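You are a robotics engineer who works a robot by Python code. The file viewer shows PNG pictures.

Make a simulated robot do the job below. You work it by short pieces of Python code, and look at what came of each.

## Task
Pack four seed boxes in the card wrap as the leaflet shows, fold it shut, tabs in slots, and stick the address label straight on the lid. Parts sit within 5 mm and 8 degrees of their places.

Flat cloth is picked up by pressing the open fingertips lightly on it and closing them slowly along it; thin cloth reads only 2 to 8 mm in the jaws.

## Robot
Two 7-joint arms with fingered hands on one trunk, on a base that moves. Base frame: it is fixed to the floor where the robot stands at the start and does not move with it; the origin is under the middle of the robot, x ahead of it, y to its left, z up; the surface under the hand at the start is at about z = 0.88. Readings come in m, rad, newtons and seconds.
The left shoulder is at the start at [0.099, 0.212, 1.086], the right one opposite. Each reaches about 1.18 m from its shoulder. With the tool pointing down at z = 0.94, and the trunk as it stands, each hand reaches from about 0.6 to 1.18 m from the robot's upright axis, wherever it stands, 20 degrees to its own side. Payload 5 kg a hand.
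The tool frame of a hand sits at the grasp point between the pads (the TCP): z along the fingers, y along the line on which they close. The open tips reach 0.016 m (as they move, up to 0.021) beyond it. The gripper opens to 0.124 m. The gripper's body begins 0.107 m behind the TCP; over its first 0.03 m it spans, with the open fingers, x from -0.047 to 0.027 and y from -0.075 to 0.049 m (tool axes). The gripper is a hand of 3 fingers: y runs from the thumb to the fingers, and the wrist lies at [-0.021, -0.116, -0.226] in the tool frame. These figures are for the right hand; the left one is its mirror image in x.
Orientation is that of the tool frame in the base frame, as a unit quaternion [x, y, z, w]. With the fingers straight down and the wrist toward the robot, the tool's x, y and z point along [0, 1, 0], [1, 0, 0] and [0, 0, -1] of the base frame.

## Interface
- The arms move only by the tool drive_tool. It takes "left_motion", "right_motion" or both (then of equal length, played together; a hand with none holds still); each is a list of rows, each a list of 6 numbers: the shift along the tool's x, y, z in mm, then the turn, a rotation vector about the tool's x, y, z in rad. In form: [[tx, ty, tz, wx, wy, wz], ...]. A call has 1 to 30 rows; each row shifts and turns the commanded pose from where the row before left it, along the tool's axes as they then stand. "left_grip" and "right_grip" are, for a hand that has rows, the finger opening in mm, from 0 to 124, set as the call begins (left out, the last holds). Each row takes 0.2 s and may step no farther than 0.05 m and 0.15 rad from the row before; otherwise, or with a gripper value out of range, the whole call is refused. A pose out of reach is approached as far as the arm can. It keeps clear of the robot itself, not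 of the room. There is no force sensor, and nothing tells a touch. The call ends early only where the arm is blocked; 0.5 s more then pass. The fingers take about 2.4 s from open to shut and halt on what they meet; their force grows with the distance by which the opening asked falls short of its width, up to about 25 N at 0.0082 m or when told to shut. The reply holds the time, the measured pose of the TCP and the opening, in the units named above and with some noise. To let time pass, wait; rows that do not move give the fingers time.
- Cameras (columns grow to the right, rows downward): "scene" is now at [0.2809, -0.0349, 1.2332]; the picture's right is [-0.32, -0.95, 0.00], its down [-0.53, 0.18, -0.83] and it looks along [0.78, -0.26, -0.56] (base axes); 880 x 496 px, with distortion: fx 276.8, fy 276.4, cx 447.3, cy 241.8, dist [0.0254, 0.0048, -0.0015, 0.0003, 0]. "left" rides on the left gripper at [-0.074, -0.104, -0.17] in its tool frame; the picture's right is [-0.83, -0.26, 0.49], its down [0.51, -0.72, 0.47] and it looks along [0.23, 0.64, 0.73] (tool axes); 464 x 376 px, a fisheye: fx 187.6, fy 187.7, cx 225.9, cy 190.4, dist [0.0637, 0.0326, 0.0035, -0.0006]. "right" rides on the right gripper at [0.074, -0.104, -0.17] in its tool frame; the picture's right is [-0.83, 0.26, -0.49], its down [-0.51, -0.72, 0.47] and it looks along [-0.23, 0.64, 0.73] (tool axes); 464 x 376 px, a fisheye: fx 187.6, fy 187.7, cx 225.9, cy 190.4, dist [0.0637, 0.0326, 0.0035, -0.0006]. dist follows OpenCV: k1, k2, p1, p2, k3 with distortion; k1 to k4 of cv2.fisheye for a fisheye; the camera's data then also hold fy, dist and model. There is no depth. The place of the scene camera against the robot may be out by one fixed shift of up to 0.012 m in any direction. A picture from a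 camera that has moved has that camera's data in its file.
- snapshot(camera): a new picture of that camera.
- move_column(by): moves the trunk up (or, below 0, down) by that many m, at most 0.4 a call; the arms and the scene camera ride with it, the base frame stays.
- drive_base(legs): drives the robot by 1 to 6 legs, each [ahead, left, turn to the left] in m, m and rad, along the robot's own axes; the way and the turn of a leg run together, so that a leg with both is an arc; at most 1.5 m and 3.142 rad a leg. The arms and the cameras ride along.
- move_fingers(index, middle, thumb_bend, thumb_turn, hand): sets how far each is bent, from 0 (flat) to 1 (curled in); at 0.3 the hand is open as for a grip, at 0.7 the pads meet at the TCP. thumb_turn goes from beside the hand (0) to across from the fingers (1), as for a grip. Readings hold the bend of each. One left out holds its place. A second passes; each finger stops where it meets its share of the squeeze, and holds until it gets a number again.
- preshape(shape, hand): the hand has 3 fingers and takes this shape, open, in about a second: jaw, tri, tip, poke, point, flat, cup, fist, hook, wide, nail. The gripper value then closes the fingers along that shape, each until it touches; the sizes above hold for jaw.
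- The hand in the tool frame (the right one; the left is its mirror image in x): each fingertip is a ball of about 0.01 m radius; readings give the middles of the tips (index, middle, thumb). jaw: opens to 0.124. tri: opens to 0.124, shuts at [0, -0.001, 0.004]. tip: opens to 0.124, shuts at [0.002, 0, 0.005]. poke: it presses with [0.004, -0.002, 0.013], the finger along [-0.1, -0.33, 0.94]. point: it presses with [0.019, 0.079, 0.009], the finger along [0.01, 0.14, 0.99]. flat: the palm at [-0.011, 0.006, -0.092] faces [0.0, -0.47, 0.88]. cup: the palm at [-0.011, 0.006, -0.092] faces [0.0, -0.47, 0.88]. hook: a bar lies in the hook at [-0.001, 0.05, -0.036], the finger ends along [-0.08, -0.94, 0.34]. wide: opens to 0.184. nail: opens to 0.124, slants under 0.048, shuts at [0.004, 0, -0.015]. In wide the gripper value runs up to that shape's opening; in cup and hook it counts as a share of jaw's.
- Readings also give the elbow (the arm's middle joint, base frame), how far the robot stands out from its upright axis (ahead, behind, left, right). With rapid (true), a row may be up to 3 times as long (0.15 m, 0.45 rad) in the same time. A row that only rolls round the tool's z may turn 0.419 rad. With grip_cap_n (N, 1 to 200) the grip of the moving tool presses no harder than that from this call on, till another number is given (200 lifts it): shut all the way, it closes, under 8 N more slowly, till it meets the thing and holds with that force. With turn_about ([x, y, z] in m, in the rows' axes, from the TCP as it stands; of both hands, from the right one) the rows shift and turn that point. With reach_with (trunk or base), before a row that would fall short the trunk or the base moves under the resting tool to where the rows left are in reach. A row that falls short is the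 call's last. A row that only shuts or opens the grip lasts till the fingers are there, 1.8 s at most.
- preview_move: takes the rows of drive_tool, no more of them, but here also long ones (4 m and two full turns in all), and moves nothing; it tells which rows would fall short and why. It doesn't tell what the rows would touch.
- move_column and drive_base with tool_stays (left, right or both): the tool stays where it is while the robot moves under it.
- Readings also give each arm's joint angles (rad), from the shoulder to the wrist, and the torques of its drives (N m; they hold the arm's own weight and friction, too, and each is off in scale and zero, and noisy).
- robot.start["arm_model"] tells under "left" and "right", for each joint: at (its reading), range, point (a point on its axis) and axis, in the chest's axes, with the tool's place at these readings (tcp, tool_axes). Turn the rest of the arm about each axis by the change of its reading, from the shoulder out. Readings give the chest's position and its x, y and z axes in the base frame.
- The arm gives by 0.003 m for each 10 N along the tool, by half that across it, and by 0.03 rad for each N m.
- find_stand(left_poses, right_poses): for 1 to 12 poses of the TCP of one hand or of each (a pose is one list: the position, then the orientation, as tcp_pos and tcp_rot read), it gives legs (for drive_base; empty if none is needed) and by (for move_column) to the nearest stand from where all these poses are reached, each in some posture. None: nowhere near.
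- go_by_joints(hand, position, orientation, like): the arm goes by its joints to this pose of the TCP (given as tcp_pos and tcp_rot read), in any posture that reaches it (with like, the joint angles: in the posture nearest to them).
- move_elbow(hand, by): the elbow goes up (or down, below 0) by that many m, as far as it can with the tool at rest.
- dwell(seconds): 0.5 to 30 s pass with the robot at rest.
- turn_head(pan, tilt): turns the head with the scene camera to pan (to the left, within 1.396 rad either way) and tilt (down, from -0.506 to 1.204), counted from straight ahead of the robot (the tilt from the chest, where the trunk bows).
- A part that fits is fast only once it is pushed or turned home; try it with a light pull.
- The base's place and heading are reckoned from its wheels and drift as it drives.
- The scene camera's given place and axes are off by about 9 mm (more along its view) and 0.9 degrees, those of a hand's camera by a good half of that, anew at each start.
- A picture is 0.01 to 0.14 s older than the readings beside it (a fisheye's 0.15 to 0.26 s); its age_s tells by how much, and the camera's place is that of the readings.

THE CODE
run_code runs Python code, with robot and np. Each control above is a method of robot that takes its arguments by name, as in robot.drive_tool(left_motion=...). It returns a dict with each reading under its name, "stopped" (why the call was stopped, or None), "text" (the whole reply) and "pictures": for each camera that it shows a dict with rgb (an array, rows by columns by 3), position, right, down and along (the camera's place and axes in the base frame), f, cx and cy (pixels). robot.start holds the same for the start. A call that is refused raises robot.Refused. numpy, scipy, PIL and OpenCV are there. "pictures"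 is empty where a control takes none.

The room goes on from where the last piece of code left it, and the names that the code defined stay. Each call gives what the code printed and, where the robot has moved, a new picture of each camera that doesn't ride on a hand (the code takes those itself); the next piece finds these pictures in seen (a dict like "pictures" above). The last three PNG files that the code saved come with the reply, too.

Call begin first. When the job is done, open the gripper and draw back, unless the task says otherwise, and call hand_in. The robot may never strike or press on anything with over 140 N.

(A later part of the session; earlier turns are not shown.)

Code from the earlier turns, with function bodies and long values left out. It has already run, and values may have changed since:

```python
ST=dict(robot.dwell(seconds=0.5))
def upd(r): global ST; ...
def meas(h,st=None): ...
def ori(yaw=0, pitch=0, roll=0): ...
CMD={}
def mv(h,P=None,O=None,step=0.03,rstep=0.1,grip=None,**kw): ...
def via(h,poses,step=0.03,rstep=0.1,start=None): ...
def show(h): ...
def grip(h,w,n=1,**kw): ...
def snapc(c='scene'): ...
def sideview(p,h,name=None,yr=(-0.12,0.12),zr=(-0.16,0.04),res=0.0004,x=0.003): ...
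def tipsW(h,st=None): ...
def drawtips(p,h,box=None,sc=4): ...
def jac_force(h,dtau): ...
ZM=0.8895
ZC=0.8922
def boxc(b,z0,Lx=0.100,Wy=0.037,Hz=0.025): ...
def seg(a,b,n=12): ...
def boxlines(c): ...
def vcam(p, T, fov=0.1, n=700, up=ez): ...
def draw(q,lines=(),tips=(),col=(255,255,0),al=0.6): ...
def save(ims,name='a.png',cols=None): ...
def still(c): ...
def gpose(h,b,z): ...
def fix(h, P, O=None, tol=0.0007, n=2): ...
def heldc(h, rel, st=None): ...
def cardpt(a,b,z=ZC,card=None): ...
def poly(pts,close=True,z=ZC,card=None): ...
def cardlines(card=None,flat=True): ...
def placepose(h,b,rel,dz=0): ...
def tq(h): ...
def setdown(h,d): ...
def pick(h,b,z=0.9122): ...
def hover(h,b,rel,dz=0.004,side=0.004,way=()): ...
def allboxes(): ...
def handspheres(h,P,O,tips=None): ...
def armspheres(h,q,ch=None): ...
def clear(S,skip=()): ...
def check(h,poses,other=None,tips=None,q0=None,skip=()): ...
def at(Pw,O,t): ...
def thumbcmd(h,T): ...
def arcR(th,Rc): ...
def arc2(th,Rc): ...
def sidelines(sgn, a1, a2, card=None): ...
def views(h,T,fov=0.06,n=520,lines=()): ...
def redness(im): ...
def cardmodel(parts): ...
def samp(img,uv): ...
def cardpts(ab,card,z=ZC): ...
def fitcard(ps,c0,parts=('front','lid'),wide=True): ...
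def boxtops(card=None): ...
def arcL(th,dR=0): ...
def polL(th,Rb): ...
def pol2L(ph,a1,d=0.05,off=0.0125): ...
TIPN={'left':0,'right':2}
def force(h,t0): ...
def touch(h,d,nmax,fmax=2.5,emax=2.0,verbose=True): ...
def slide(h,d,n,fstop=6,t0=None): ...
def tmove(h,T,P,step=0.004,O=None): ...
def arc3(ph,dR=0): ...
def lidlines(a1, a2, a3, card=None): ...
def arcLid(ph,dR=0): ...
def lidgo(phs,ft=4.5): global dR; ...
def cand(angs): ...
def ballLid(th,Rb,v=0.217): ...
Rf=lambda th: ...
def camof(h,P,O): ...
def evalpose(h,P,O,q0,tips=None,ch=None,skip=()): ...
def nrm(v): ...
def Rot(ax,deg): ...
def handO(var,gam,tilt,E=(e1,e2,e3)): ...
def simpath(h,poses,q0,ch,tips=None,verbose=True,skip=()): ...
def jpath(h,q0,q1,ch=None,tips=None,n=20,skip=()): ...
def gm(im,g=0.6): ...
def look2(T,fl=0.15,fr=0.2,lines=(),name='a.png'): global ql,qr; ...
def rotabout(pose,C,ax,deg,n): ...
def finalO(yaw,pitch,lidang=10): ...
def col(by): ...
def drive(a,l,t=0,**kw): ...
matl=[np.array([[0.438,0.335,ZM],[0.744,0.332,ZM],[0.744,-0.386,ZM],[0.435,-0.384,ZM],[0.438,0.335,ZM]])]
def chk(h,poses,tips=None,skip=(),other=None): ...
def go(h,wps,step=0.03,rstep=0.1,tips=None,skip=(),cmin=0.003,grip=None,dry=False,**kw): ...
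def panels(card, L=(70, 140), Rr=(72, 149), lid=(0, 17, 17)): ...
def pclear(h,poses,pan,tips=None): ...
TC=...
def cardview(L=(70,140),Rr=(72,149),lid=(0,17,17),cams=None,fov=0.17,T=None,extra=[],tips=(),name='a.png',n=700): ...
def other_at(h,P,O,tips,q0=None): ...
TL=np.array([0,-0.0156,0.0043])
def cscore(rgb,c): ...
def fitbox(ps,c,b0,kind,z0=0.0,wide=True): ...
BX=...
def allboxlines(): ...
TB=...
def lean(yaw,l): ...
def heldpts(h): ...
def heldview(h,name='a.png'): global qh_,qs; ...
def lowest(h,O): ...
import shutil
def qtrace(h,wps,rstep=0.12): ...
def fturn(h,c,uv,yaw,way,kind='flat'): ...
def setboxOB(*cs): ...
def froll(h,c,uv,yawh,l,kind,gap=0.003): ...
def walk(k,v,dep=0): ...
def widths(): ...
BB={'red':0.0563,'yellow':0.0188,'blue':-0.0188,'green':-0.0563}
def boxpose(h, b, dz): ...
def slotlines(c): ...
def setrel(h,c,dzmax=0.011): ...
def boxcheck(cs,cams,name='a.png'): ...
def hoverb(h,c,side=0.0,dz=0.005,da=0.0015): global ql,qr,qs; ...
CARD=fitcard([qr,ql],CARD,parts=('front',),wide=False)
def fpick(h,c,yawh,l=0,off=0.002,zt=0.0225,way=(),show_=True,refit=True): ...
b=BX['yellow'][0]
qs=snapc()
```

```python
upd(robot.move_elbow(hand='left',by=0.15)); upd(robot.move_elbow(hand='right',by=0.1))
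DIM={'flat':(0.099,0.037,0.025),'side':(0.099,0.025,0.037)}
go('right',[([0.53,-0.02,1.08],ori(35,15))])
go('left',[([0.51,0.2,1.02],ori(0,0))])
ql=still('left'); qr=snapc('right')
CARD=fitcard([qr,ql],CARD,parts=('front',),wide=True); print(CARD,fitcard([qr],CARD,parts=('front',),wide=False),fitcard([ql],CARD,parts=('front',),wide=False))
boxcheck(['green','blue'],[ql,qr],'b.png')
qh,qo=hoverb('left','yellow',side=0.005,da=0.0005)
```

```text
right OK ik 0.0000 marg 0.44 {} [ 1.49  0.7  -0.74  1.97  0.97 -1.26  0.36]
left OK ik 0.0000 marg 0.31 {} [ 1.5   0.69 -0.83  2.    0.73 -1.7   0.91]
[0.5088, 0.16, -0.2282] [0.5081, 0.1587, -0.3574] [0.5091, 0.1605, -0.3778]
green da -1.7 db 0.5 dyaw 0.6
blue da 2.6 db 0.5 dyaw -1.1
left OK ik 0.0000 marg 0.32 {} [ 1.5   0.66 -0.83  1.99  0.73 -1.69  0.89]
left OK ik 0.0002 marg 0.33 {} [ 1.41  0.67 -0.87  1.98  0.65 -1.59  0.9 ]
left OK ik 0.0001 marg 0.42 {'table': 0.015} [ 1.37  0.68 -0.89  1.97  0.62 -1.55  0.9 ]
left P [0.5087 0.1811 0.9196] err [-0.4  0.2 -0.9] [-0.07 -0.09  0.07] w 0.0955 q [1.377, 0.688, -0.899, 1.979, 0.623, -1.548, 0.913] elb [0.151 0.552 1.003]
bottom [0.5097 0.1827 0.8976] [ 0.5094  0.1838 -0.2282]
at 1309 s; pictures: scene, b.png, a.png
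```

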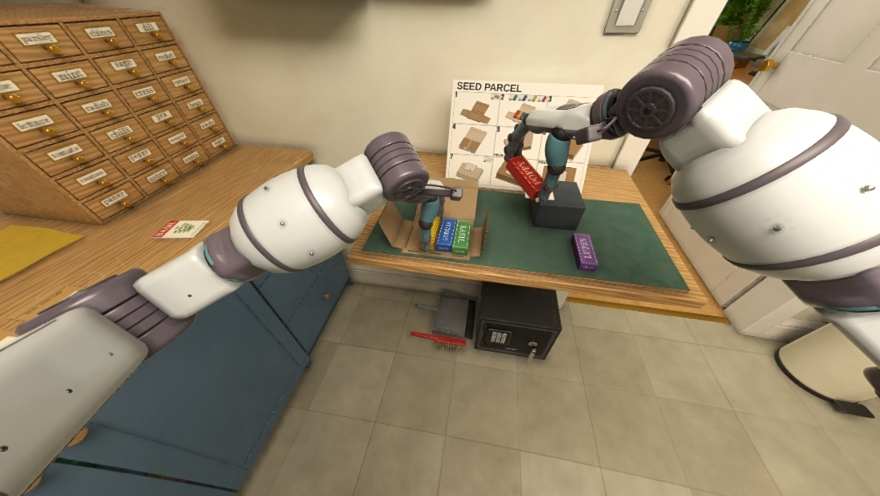

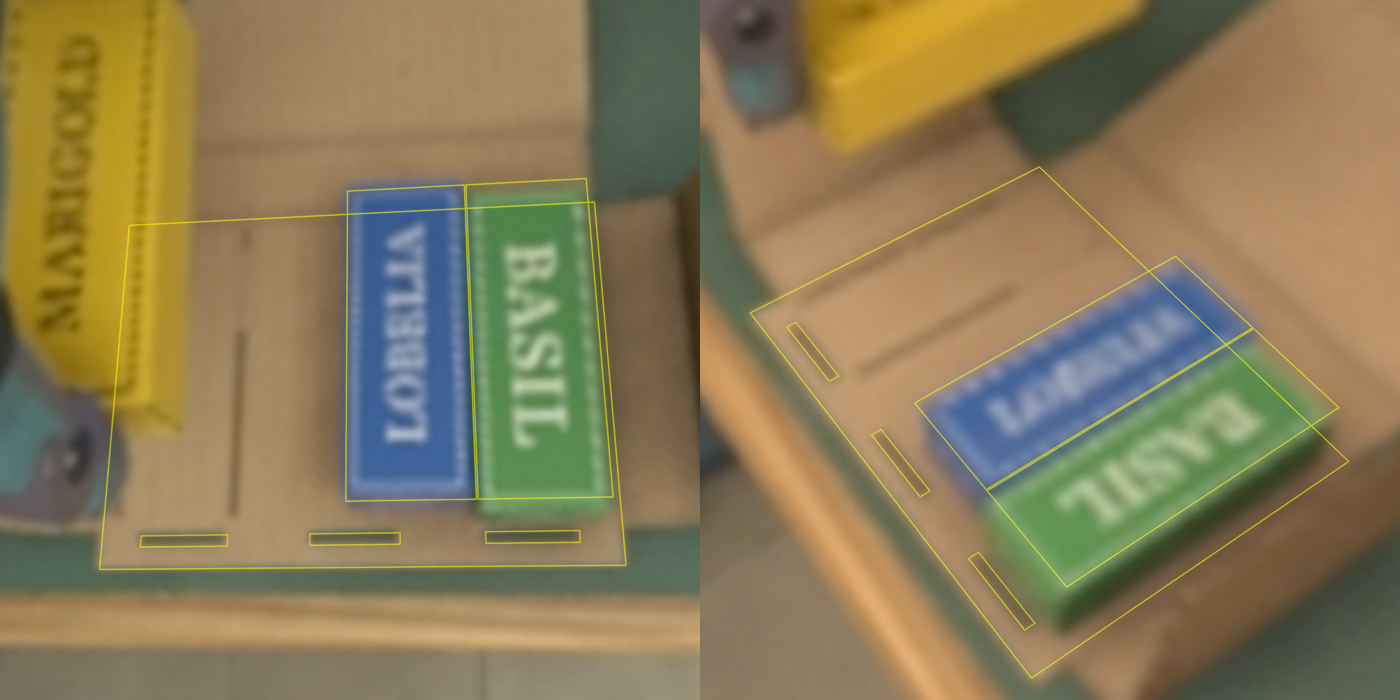

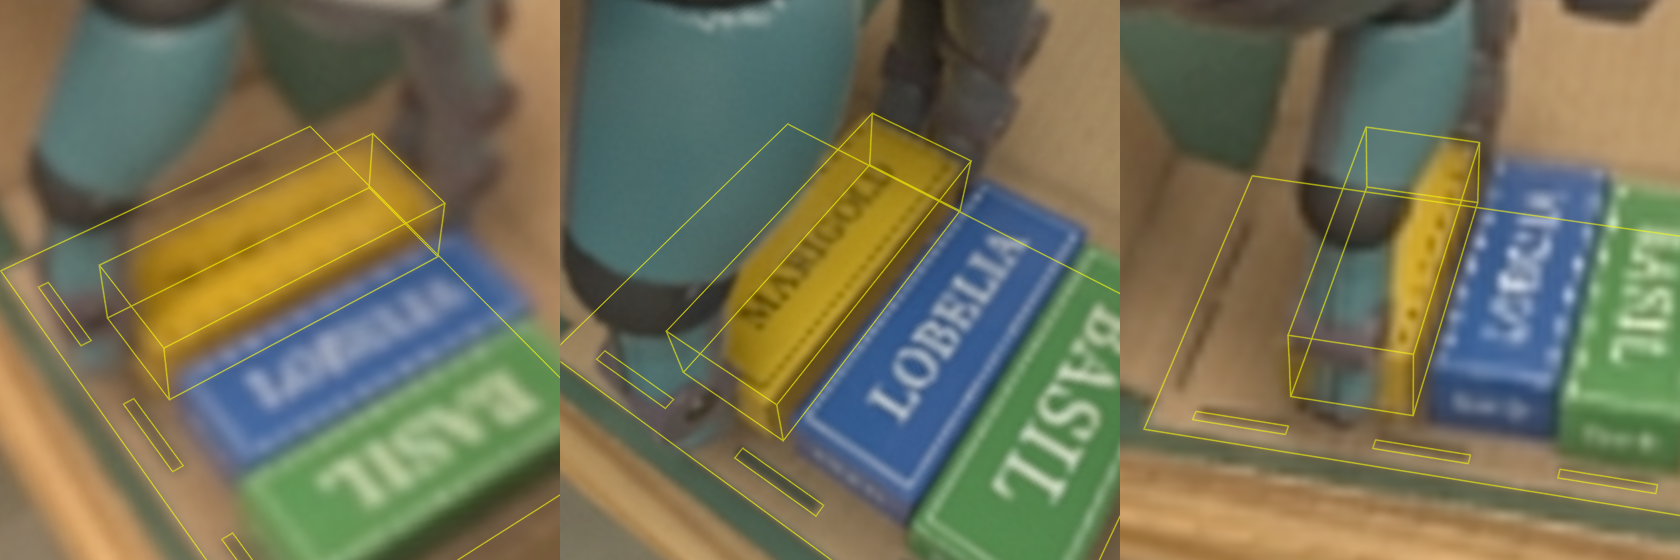

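```python
mv('left',CMD['left'][0]+[0.0005,-0.0033,0.001],step=0.002)
setrel('left','yellow')
ql=still('left'); qr=snapc('right')
CARD=fitcard([qr,ql],CARD,parts=('front',),wide=False); print(CARD)
boxcheck(['green','blue','yellow'],[ql,qr],'b.png')
go('left',[([0.55,0.40,1.06],ori(-50,15))],tips=TB['left'])
P,O=boxpose('right',[*cardpt(0,0.06)[:2],CARD[2]],0.005)
pclear('right',[(P,O),(P+[0,0,0.05],O)],panels(CARD,L=(15,70),Rr=(15,80)),TB['right'])
go('right',[(P+[0,0,0.1],O),(P,O)],dry=True)
```

```text
bottom 0.0025 e [-0.1 -0.7 -0.4] F [0.3 0.2 0.8]
bottom 0.0020 e [-0.1 -0.8  0.6] F [0.2 0.3 3. ]
bottom 0.0000 e [ 0.1 -0.1  0.1] F [ 1.5 -0.1  6.4]
left OK ik 0.0001 marg 0.42 {'table': 0.015} [ 1.41  0.68 -0.89  1.98  0.65 -1.58  0.9 ]
left OK ik 0.0000 marg 0.31 {} [ 1.51  0.65 -0.83  1.99  0.74 -1.7   0.89]
[0.5079, 0.1597, -0.1152]
green da -2.0 db 0.8 dyaw 0.1
blue da 2.9 db 2.9 dyaw -0.2
yellow da 0.8 db 6.7 dyaw 1.1
left OK ik 0.0000 marg 0.41 {} [ 1.35  1.01 -0.53  1.65  1.63 -1.18 -0.49]
  panels {'Lw': 0.015, 'Lf': 0.028, 'back': 0.012, 'lid': 0.022}
right OK ik 0.0000 marg 0.16 {'table': 0.014} [ 1.51  0.15 -1.11  1.69  0.41 -1.72  1.13]
at 1319 s; pictures: scene, b.png
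```

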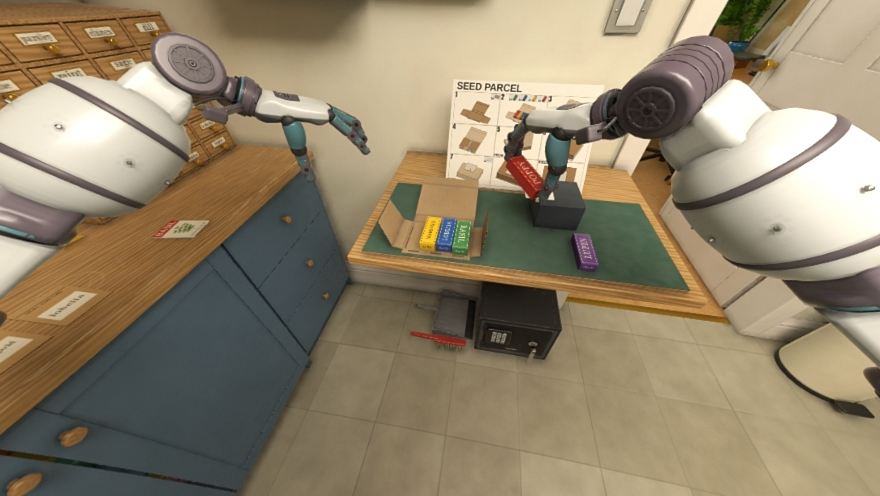

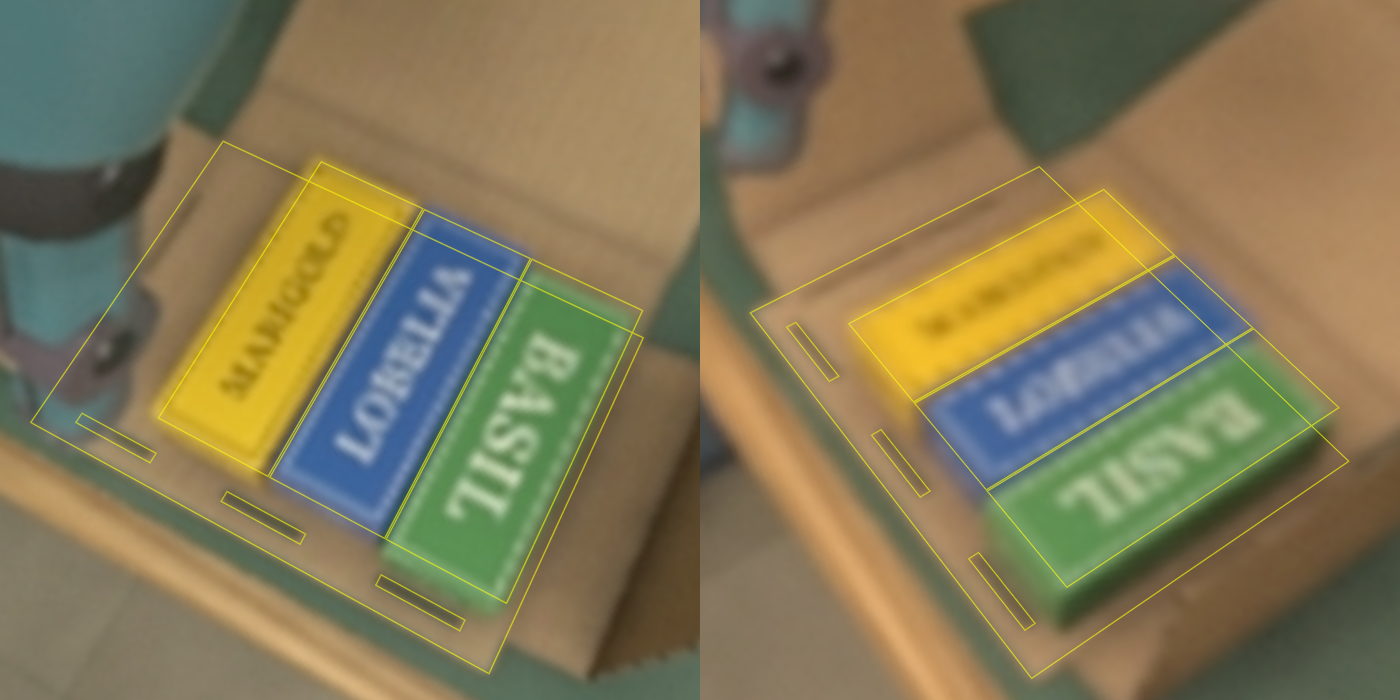

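```python
go('right',[([0.51,0.1,1.06],ori(15,5))])
qh,qo=hoverb('right','red',side=0.0065,da=0.002)
```

```text
right OK ik 0.0000 marg 0.34 {} [ 1.6   0.4  -0.92  1.93  0.67 -1.67  0.83]
right OK ik 0.0000 marg 0.17 {} [ 1.63  0.11 -1.04  1.7   0.5  -1.84  1.11]
right OK ik 0.0002 marg 0.27 {} [ 1.69  0.2  -1.26  1.69  0.59 -1.67  1.27]
right OK ik 0.0001 marg 0.34 {'table': 0.015} [ 1.66  0.19 -1.28  1.67  0.56 -1.64  1.27]
right P [0.5105 0.2261 0.9212] err [-3.1 -0.1  0.3] [ 0.    0.   -0.02] w 0.0974 q [1.663, 0.195, -1.279, 1.676, 0.564, -1.642, 1.274] elb [ 0.278 -0.213  1.059]
bottom [0.5096 0.2225 0.8979] [ 0.51    0.2225 -0.1152]
at 1327 s; pictures: scene, a.png
```

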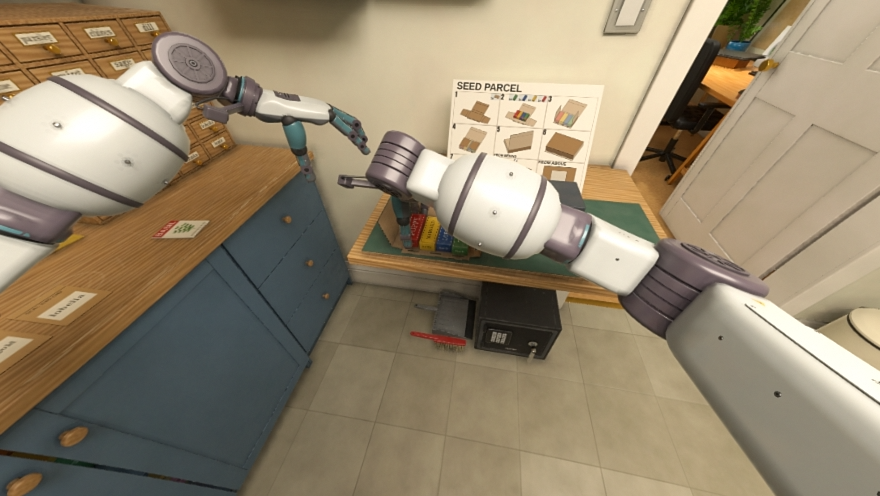

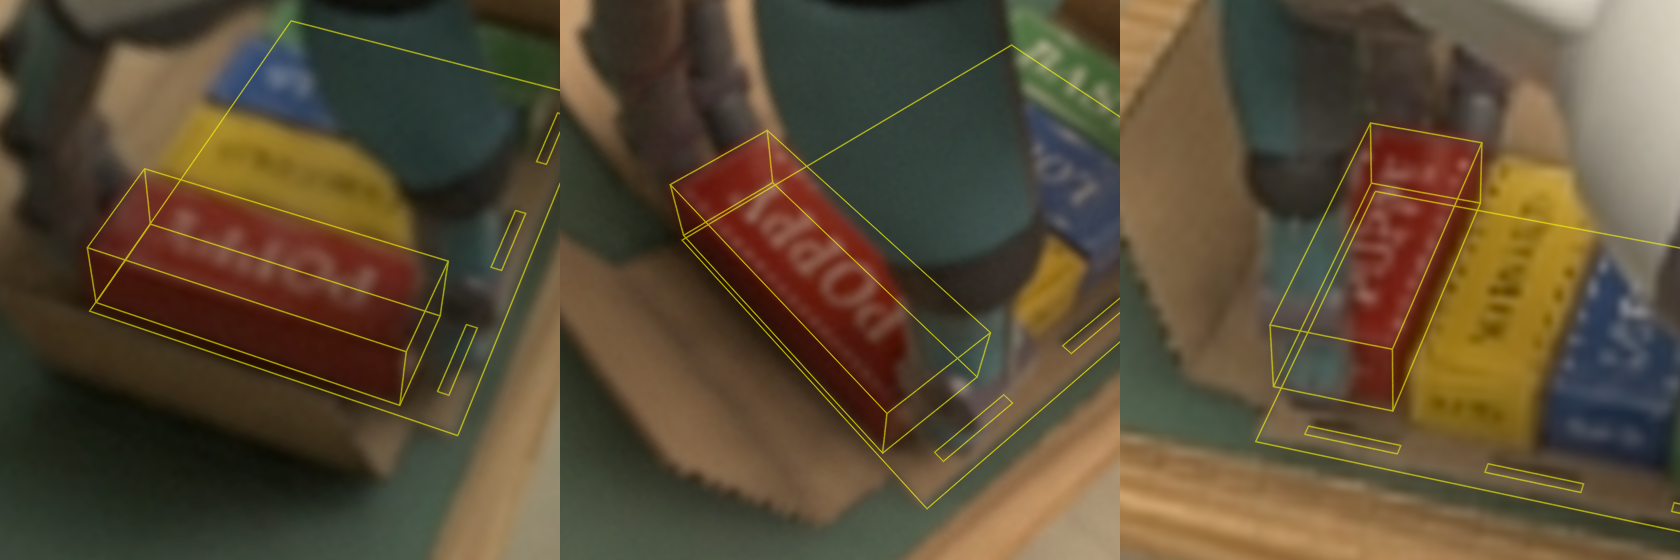

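```python
mv('right',CMD['right'][0]+[0.0,-0.006,0.0],step=0.002)
setrel('right','red')
go('right',[([0.53,0.02,1.06],ori(20,10))],tips=TB['right'])
go('left',[([0.52,0.25,1.03],ori(0,0))],tips=TB['left'])
ql=still('left'); qr=snapc('right')
CARD=fitcard([qr,ql],CARD,parts=('front',),wide=False); print(CARD)
boxcheck(['green','blue','yellow','red'],[ql,qr],'b.png')
```

```text
bottom 0.0022 e [-0.1  0.   1.3] F [-0.5 -0.2  0.8]
bottom 0.0019 e [-0.2 -0.1  2.5] F [-0.3 -0.8  4.4]
bottom 0.0008 e [1.6 0.8 2.9] F [ 0.6 -0.6  5.9]
right OK ik 0.0000 marg 0.34 {'table': 0.015} [ 1.68  0.2  -1.26  1.69  0.58 -1.67  1.26]
right OK ik 0.0000 marg 0.26 {} [ 1.77  0.19 -1.19  1.7   0.67 -1.75  1.24]
right OK ik 0.0000 marg 0.31 {} [ 1.73  0.68 -1.09  1.98  0.83 -1.35  0.82]
left OK ik 0.0000 marg 0.38 {} [ 1.51  0.78 -0.81  1.97  0.8  -1.63  0.85]
[0.5086, 0.1599, -0.2592]
green da -2.1 db -1.0 dyaw -0.4
blue da 1.4 db 1.1 dyaw -0.8
yellow da 0.4 db 2.0 dyaw -0.0
red da 1.7 db 1.1 dyaw 0.4
at 1339 s; pictures: scene, b.png
```

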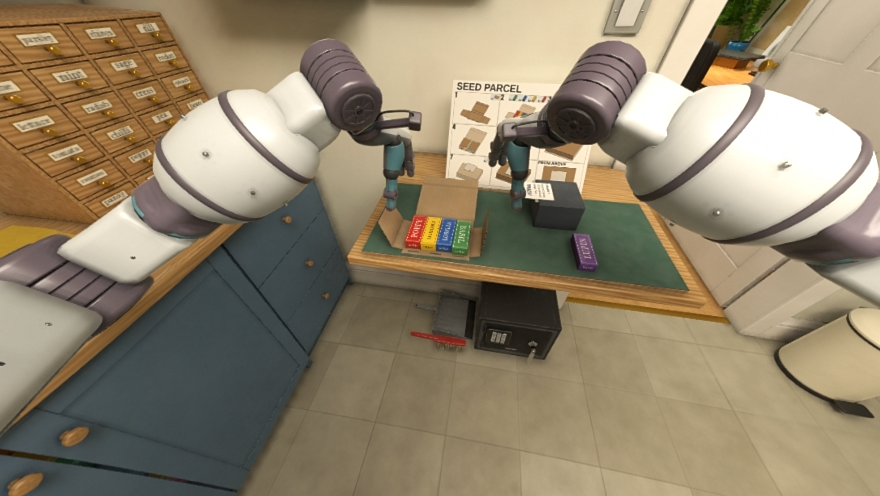

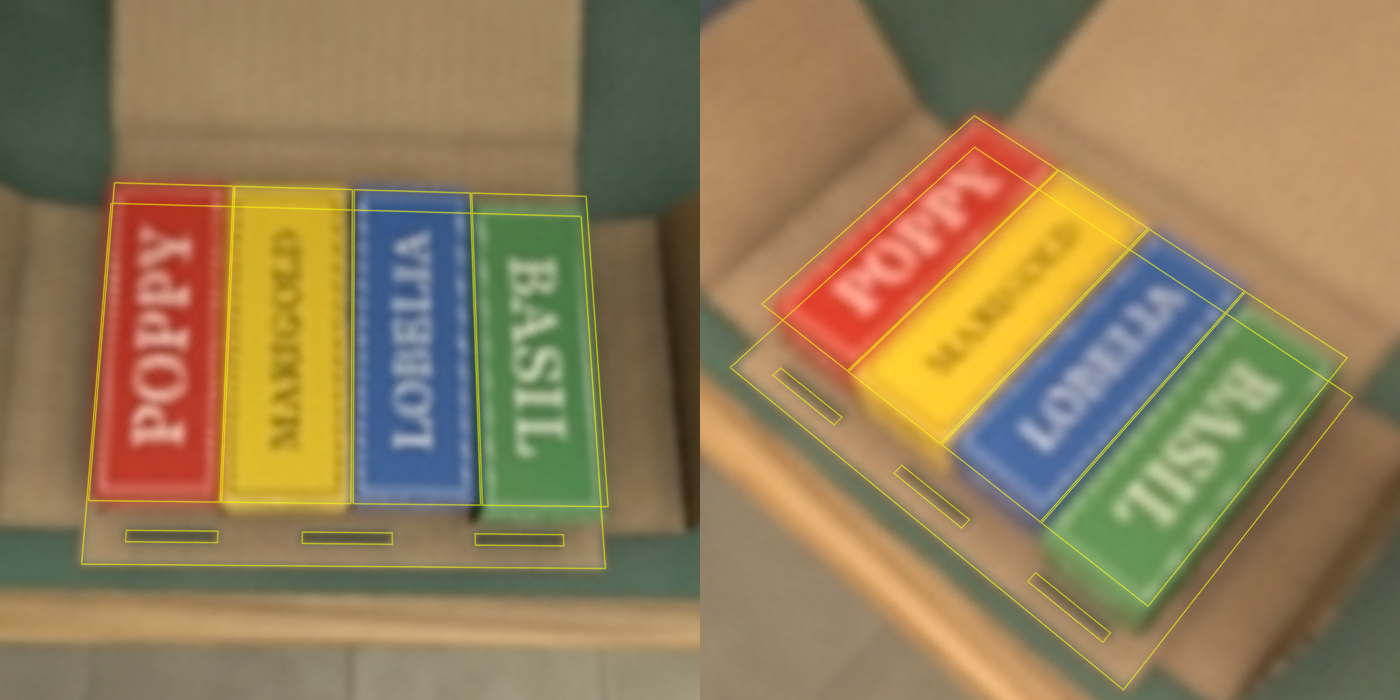

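```python
Pg=cardpt(-0.003,BB['green']+0.003,ZC+0.0228)
wps=[(Pg+[0,0,0.12],ori(0)),(Pg,ori(0)),(Pg+[0,0,0.12],ori(0)),(Pg+[0,0,0.12],ori(90)),(Pg+[0,0,0.12],ori(179)),(Pg,ori(179))]
qtrace('right',wps)
wps=[(Pg+[0,0,0.12],ori(0)),(Pg+[0,0,0.12],ori(-90)),(Pg+[0,0,0.12],ori(-179)),(Pg,ori(-179))]
qtrace('left',wps)
```

```text
min|q6| 1.27 err 0.0000 marg 0.00 [ 1.94  0.15 -1.56  1.02  1.99 -1.9  -2.18]
min|q6| 1.42 err 0.0000 marg 0.00 [ 1.96  0.33 -1.61  1.15  2.01 -1.89 -2.23]
at 1339 s; pictures: none, as the robot has not moved
```

```python
go('left',[([0.53,0.33,1.05],ori(-25,10))],tips=TB['left'])
Pg=cardpt(-0.003,BB['green']+0.002,ZC+0.0232); O=ori(CARD[2])
go('right',[(Pg+[0,0,0.1],O),(Pg+[0,0,0.04],O)],tips=TB['right'],grip=120); fix('right',Pg+[0,0,0.04])
go('right',[(CMD['right'][0]-[0,0,0.04],O)],step=0.01,tips=TB['right'],cmin=0); show('right')
grip('right',80,grip_cap_n=8); print(ST['right_fingertips'])
ft=np.array(ST['right_fingertips']); yc=0.5*(0.5*(ft[0,1]+ft[1,1])+ft[2,1]); P,O_=meas('right'); print('grip centre a',(P+O_[:,1]*yc)[0]-CARD[0])
mv('right',CMD['right'][0]+[0,0,0.002]); mv('right',CMD['right'][0]+[0.003,0,0]); mv('right',CMD['right'][0]+[0,0,-0.002]); show('right')
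grip('right',114); grip('right',None,1)
go('right',[(CMD['right'][0]+[0,0,0.03],O)],step=0.008,cmin=-0.01)
go('right',[(CMD['right'][0]+[0,0,0.08],O),([0.53,0.02,1.06],ori(20,10))],step=0.02)
go('left',[([0.52,0.25,1.03],ori(0,0))],tips=TB['left'])
ql=still('left'); qr=snapc('right')
CARD=fitcard([qr,ql],CARD,parts=('front',),wide=False); print(CARD)
boxcheck(['green','blue','yellow','red'],[ql,qr],'b.png')
```

```text
left OK ik 0.0000 marg 0.46 {} [ 1.38  0.99 -0.65  1.94  1.11 -1.2   0.29]
right OK ik 0.0000 marg 0.30 {} [ 1.68  0.43 -1.23  1.87  0.66 -1.64  1.23]
right OK ik 0.0001 marg 0.38 {'table': 0.008} [ 1.64  0.44 -1.26  1.86  0.61 -1.6   1.24]
right P [0.5067 0.1049 0.9143] err [-1.2  0.2  0.9] [ 0.09 -0.07 -0.11] w 0.1146 q [1.641, 0.442, -1.26, 1.857, 0.613, -1.595, 1.246] elb [ 0.25  -0.328  1.056]
[[0.0076, 0.0577, 0.0059], [-0.0154, 0.0597, 0.0045], [-0.0004, -0.0572, 0.0033]]
grip centre a -0.00145952164061125
right P [0.5087 0.1054 0.9142] err [-2.2  0.8  0.8] [ 0.09 -0.07 -0.11] w 0.0954 q [1.639, 0.438, -1.258, 1.848, 0.613, -1.592, 1.243] elb [ 0.247 -0.33   1.055]
right OK ik 0.0001 marg 0.38 {'table': 0.015} [ 1.67  0.44 -1.24  1.86  0.65 -1.63  1.23]
right OK ik 0.0000 marg 0.30 {} [ 1.73  0.68 -1.1   1.98  0.83 -1.34  0.83]
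left OK ik 0.0000 marg 0.37 {} [ 1.51  0.77 -0.8   1.97  0.8  -1.64  0.85]
[0.5079, 0.1594, -0.4481]
green da 1.5 db -0.8 dyaw 0.2
blue da 1.3 db 1.6 dyaw 0.4
yellow da 0.6 db 2.7 dyaw -0.2
red da 1.4 db 1.6 dyaw 1.7
at 1355 s; pictures: scene, b.png
```

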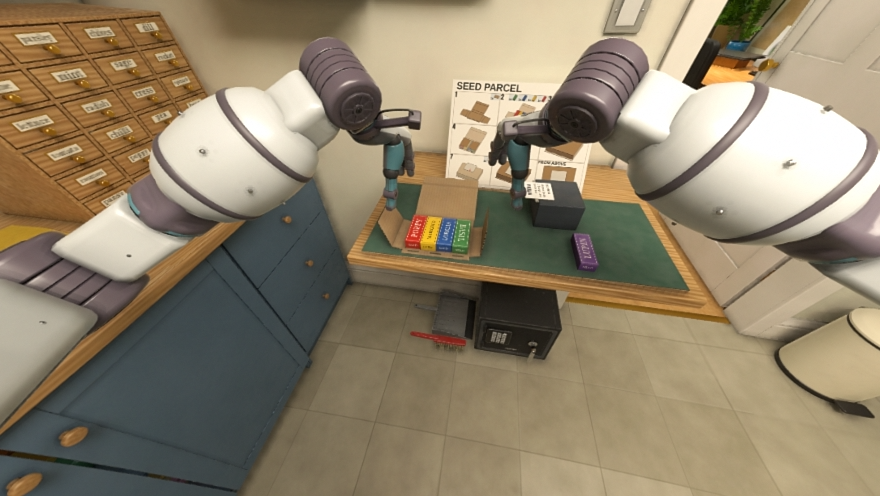

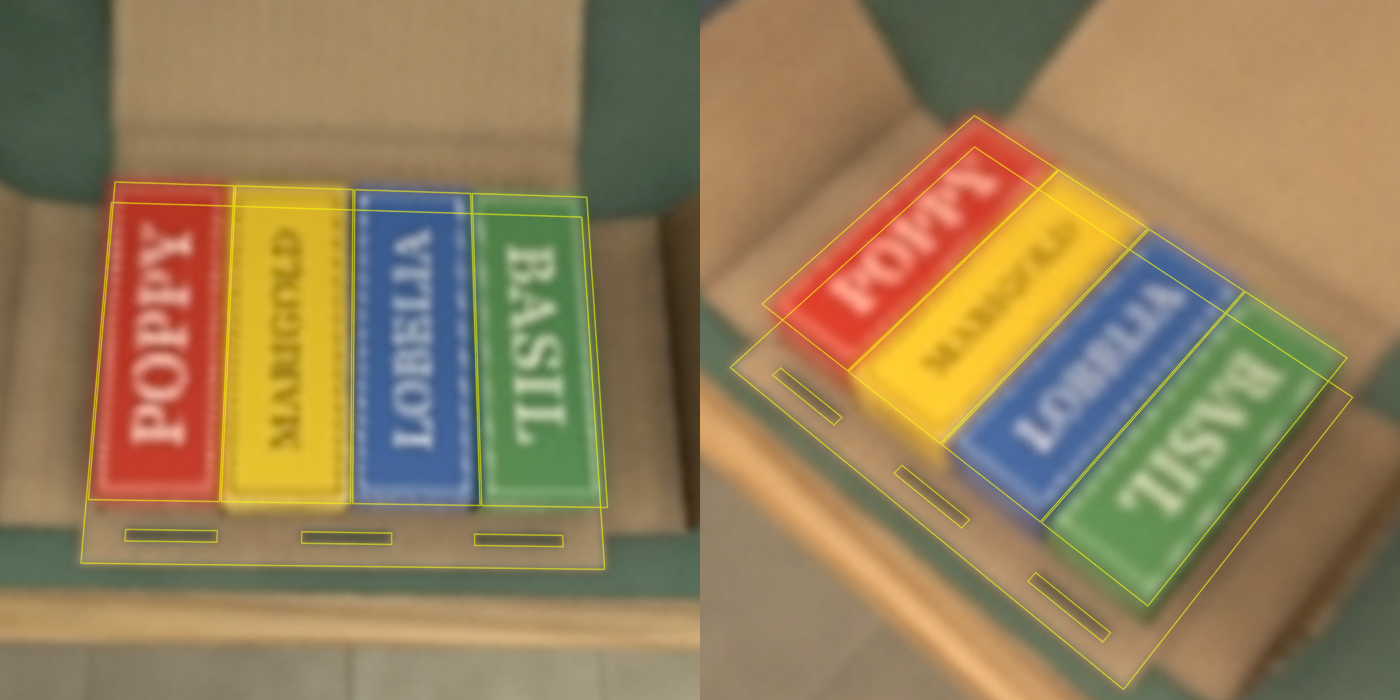

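```python
CARD=[0.5083,0.1597,-0.3]
go('left',[([0.50,0.32,1.05],ori(0,8))],tips=TC['left'],grip=10,grip_cap_n=200)
def boxpts():
    a,b=np.meshgrid(np.linspace(-0.0495,0.0495,25),np.linspace(-0.075,0.075,35))
    return np.array([cardpt(x,y,ZC+0.025) for x,y in zip(a.ravel(),b.ravel())])
pan=panels(CARD,L=(15,70),Rr=(15,80)); pan['boxes']=boxpts()
Oh=ori(86,18,12); Hh=cardpt(0.074,-0.03,ZC+0.014)
wph=[([0.56,0.02,1.08],ori(50,18)),at(Hh+[0,0,0.08],Oh,TL),at(Hh+[0,0,0.007],Oh,TL)]
pclear('right',via('right',wph),pan,TC['right']); pclear('right',[at(Hh,Oh,TL)],pan,TC['right'])
go('right',wph,tips=TC['right'],grip=10,grip_cap_n=200,step=0.02)
touch('right',[0,0,-0.002],8,fmax=2.5); mv('right',CMD['right'][0]+[0,0,-0.0015]); show('right')
TI=np.array([-0.0095,0.0149,0.0048]); Op=ori(0,5)
def side_wp(sgn,pts,T,O,a=0.01): return [at(cardpt(a,sgn*b,ZC+z),O,T) for b,z in pts]
A_pts=[(0.152,0.12),(0.152,0.062),(0.125,0.068),(0.104,0.073),(0.0855,0.067),(0.070,0.056)]
go('left',side_wp(1,A_pts+[(0.13,0.1),(0.13,0.02),(0.089,0.02)],TI,Op),tips=TC['left'],dry=True)
```

```text
left OK ik 0.0000 marg 0.41 {} [ 1.42  0.96 -0.72  2.1   0.79 -1.49  0.83]
  panels {'back': 0.011, 'lid': 0.012, 'boxes': 0.008}
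  panels {'back': 0.004, 'lid': 0.005, 'boxes': 0.007}
right OK ik 0.0000 marg 0.55 {'table': 0.014} [ 1.62  0.31 -1.03  1.09  1.9  -1.25 -0.93]
[0.5813 0.1292 0.9124] e [ 1.  -0.8 -0.4] F [ 0.3 -0.4  0.9] [0.67, 0.67, 0.67, 1.0]
[0.5811 0.1295 0.9109] e [ 0.8 -0.5  0.2] F [ 0.2 -0.1 -0. ] [0.67, 0.67, 0.67, 1.0]
[0.5813 0.1304 0.9084] e [ 1.   0.3 -0.3] F [ 0.2 -0.5  0.1] [0.67, 0.67, 0.67, 1.0]
[0.5807 0.1291 0.9069] e [ 0.4 -1.   0.2] F [ 0.7 -0.9  4. ] [0.67, 0.67, 0.67, 1.0]
[0.5804 0.1295 0.9071] e [ 0.2 -1.5  2.3] F [ 1.  -1.6  6.6] [0.67, 0.67, 0.66, 1.0]
right P [0.5815 0.1426 0.9142] err [-2.5 -0.2  5.7] [-0.11 -0.12  0.07] w 0.0115 q [1.606, 0.305, -1.009, 1.094, 1.874, -1.255, -0.929] elb [ 0.263 -0.268  1.043]
left OK ik 0.0000 marg 0.44 {'table': 0.01} [ 1.29  0.84 -0.84  2.05  0.59 -1.42  0.91]
at 1364 s; pictures: scene
```

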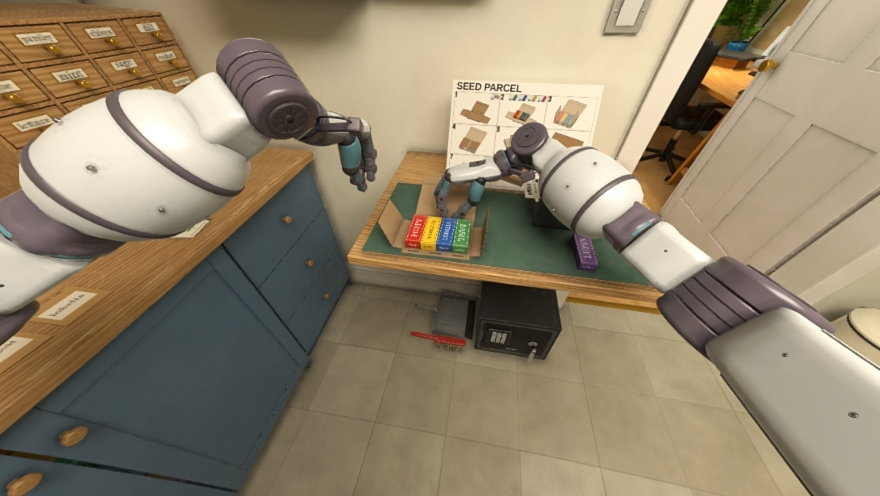

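```python
def look3(L,Rr,lid=(0,17,17),T=None,fov=0.15,name='a.png',tips=(),extra=[]):
    global ql,qr,qs
    ql=still('left'); qr=snapc('right'); qs=snapc()
    cardview(cams=(ql,qr,qs),L=L,Rr=Rr,lid=lid,n=560,T=T,fov=fov,name=name,tips=tips,extra=extra+boxtops())
wp=side_wp(1,A_pts,TI,Op)
go('left',wp[:2],tips=TC['left'],step=0.015); print(tipsW('left')[0]-cardpt(0,0))
go('left',wp[2:],tips=TC['left'],step=0.005); print(tipsW('left')[0]-cardpt(0,0))
look3((36,141),(15,80),T=cardpt(0,0.05,0.92),fov=0.12)
```

```text
left OK ik 0.0002 marg 0.43 {} [ 1.31  0.96 -0.77  2.05  0.72 -1.39  0.84]
[0.00938032 0.15403971 0.0619902 ]
left OK ik 0.0000 marg 0.45 {} [ 1.35  0.81 -0.84  2.06  0.62 -1.5   0.92]
[0.00964072 0.07206292 0.05649527]
at 1371 s; pictures: scene, a.png
```

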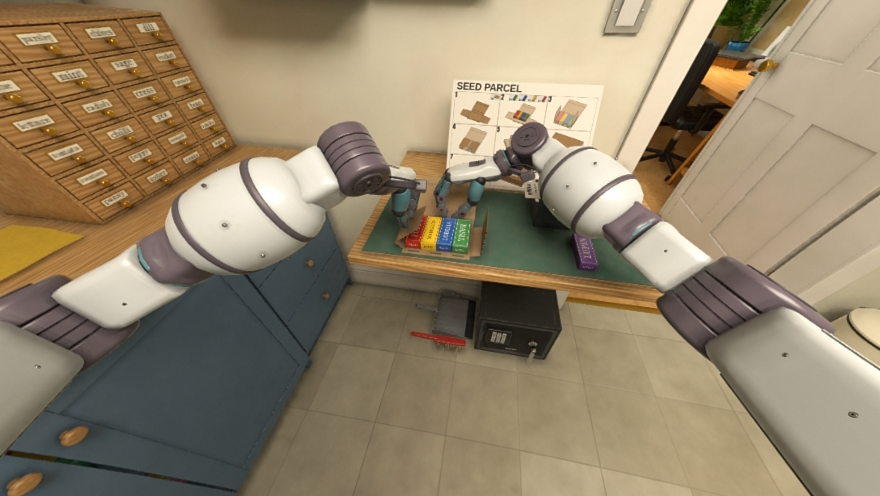

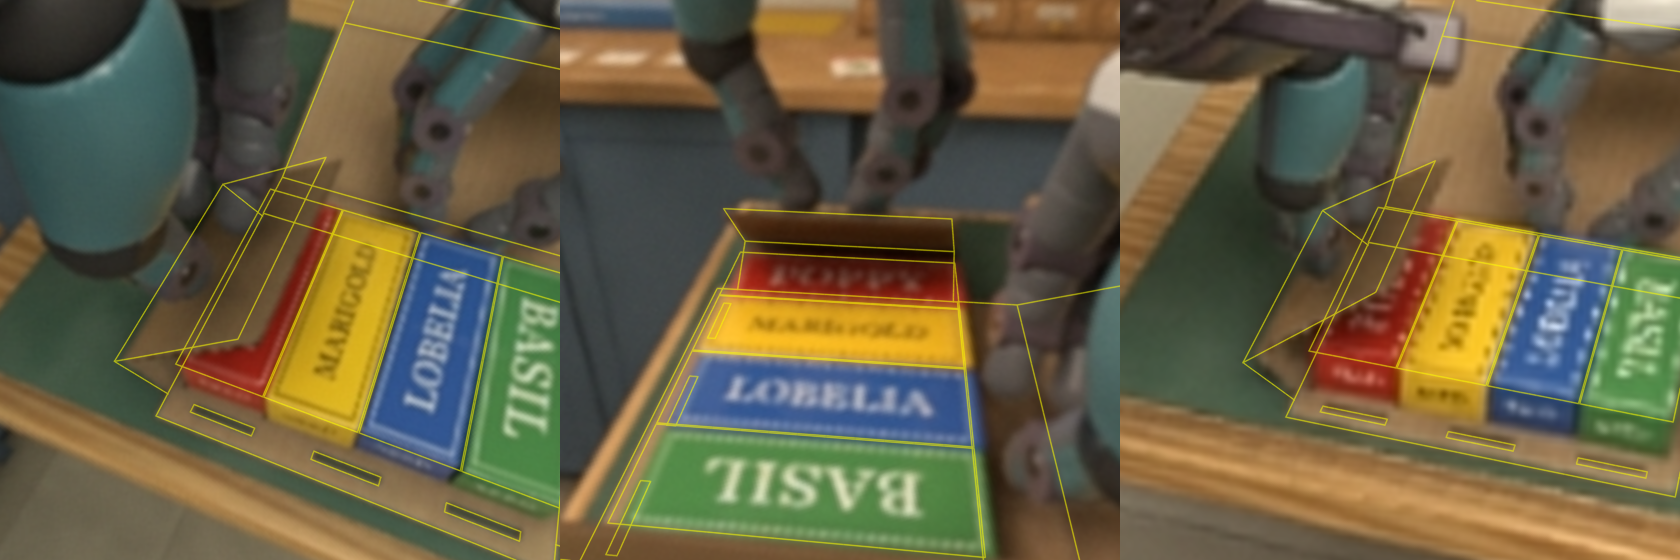

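```python
go('left',side_wp(1,[(0.069,0.049)],TI,Op),tips=TC['left'],step=0.003)
look3((44,152),(15,80),T=cardpt(0,0.05,0.92),fov=0.12,name='a.png')
go('left',side_wp(1,[(0.09,0.07),(0.13,0.075),(0.145,0.06)],TI,Op),tips=TC['left'],step=0.008)
look3((20,102),(15,80),T=cardpt(0,0.05,0.92),fov=0.12,name='b.png')
```

```text
left OK ik 0.0000 marg 0.45 {'table': 0.039} [ 1.34  0.81 -0.84  2.06  0.61 -1.49  0.92]
left OK ik 0.0001 marg 0.45 {} [ 1.31  0.95 -0.77  2.05  0.71 -1.4   0.85]
at 1377 s; pictures: scene, a.png, b.png
```

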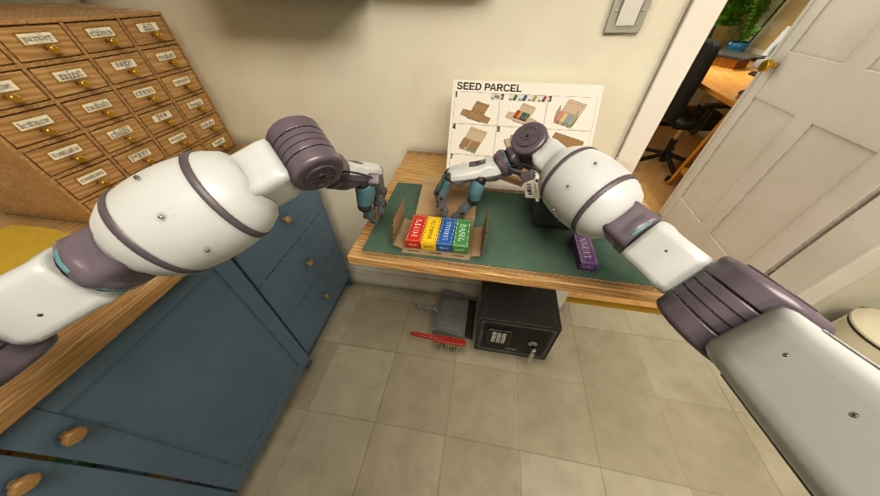

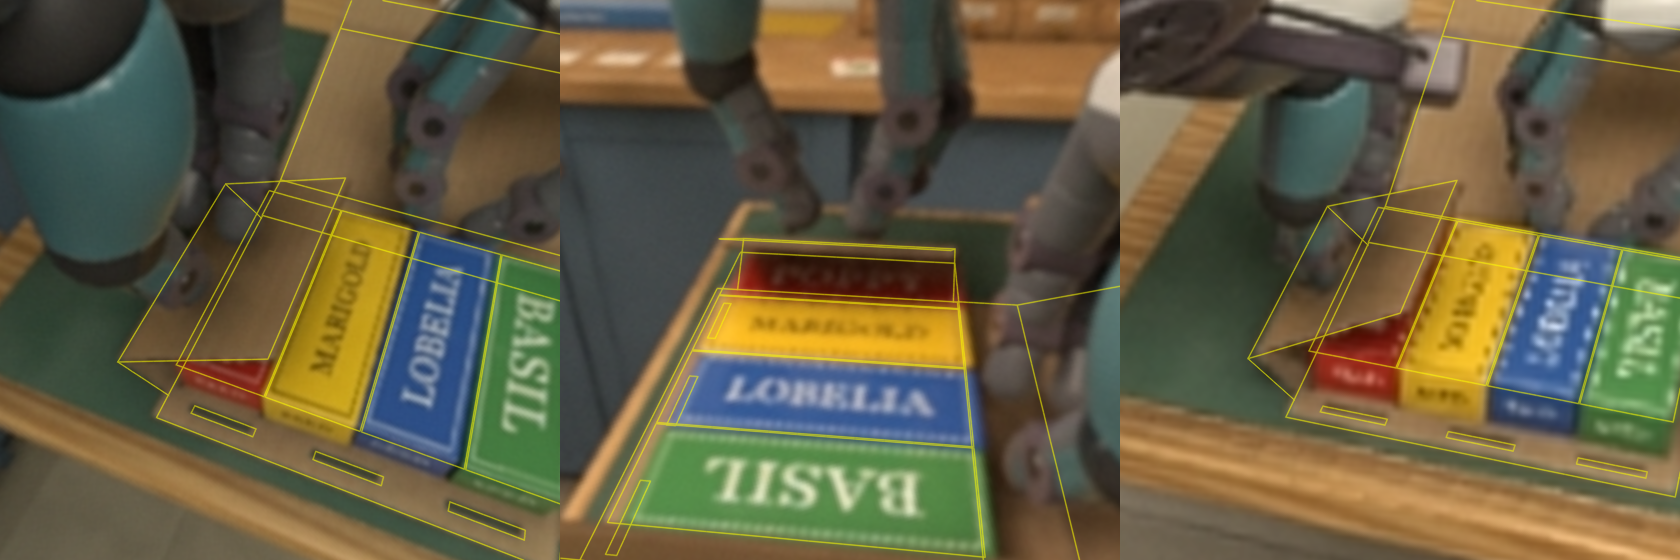

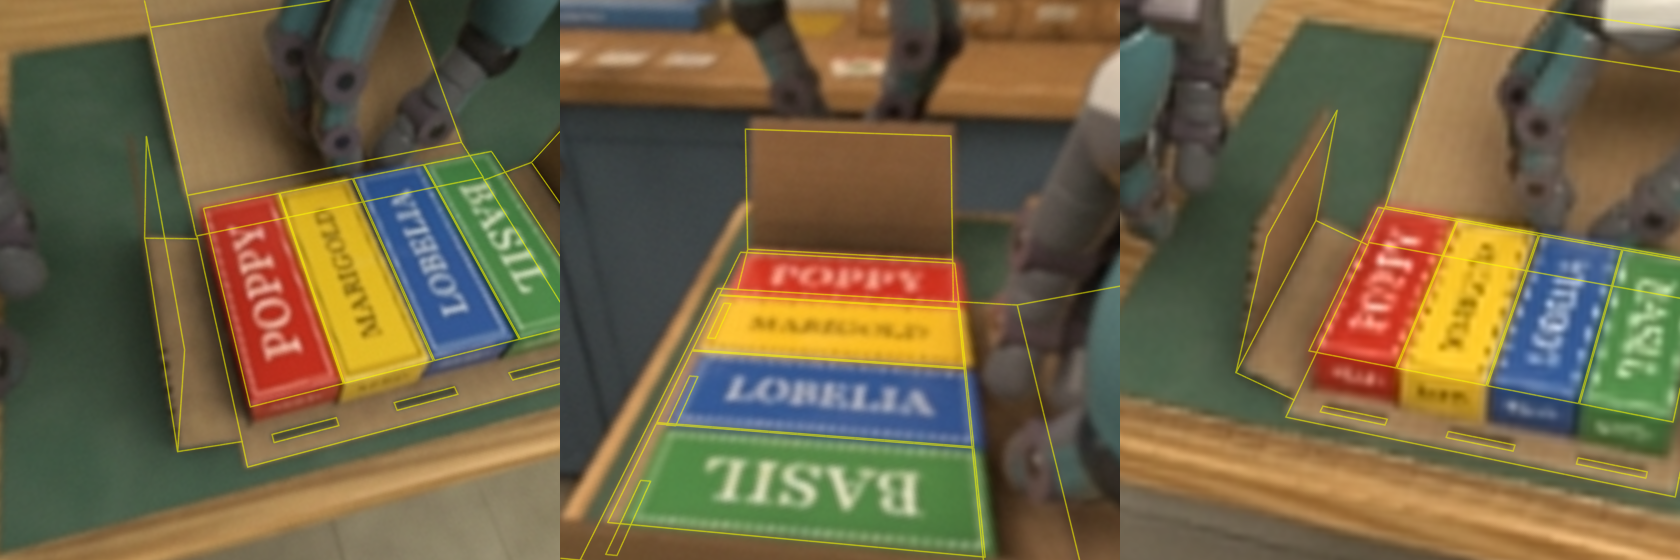

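```python
go('left',side_wp(1,[(0.11,0.073),(0.0855,0.066),(0.072,0.055),(0.070,0.0435)],TI,Op),tips=TC['left'],step=0.005)
look3((46,159),(15,80),T=cardpt(0,0.05,0.92),fov=0.12,name='a.png')
go('left',side_wp(1,[(0.09,0.07),(0.13,0.07),(0.14,0.05),(0.135,0.021)],TI,Op),tips=TC['left'],step=0.008)
TIPN['left']=0
print(tipsW('left')-cardpt(0,0))
t0=slide('left',[0,-0.005,0],6,fstop=6)
look3((60,142),(15,80),T=cardpt(0,0.05,0.92),fov=0.12,name='b.png')
```

```text
left OK ik 0.0001 marg 0.45 {'table': 0.034} [ 1.34  0.81 -0.84  2.06  0.6  -1.49  0.92]
left OK ik 0.0001 marg 0.45 {'table': 0.011} [ 1.26  0.92 -0.8   2.04  0.64 -1.36  0.87]
[[ 0.00905261  0.13481764  0.02152923]
 [ 0.01012092  0.15871705  0.02220534]
 [-0.02066686  0.14335228  0.02045997]]
[0.5169 0.2901 0.914 ] e [-1.3 -0.5  1.3] F [-0.4  0.2  0.6] [0.67, 0.66, 0.67, 1.0]
[0.5164 0.2843 0.9128] e [-1.8 -1.3  0.1] F [-0.5 -0.   0.4] [0.67, 0.66, 0.67, 1.0]
[0.5163 0.2802 0.9132] e [-1.9 -0.3  0.5] F [-0.4  0.3  0.2] [0.67, 0.66, 0.67, 1.0]
[0.5161 0.2754 0.9129] e [-2.1 -0.1  0.2] F [-0.4  0.4  0. ] [0.67, 0.66, 0.67, 1.0]
[0.5165 0.2711 0.9141] e [-2.  -0.4  0.6] F [-0.8  1.4  1.5] [0.67, 0.66, 0.67, 1.0]
[0.5193 0.2684 0.9157] e [0.3 2.5 1.8] F [0.2 5.9 2.9] [0.68, 0.66, 0.67, 1.0]
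at 1390 s; pictures: scene, a.png, b.png
```

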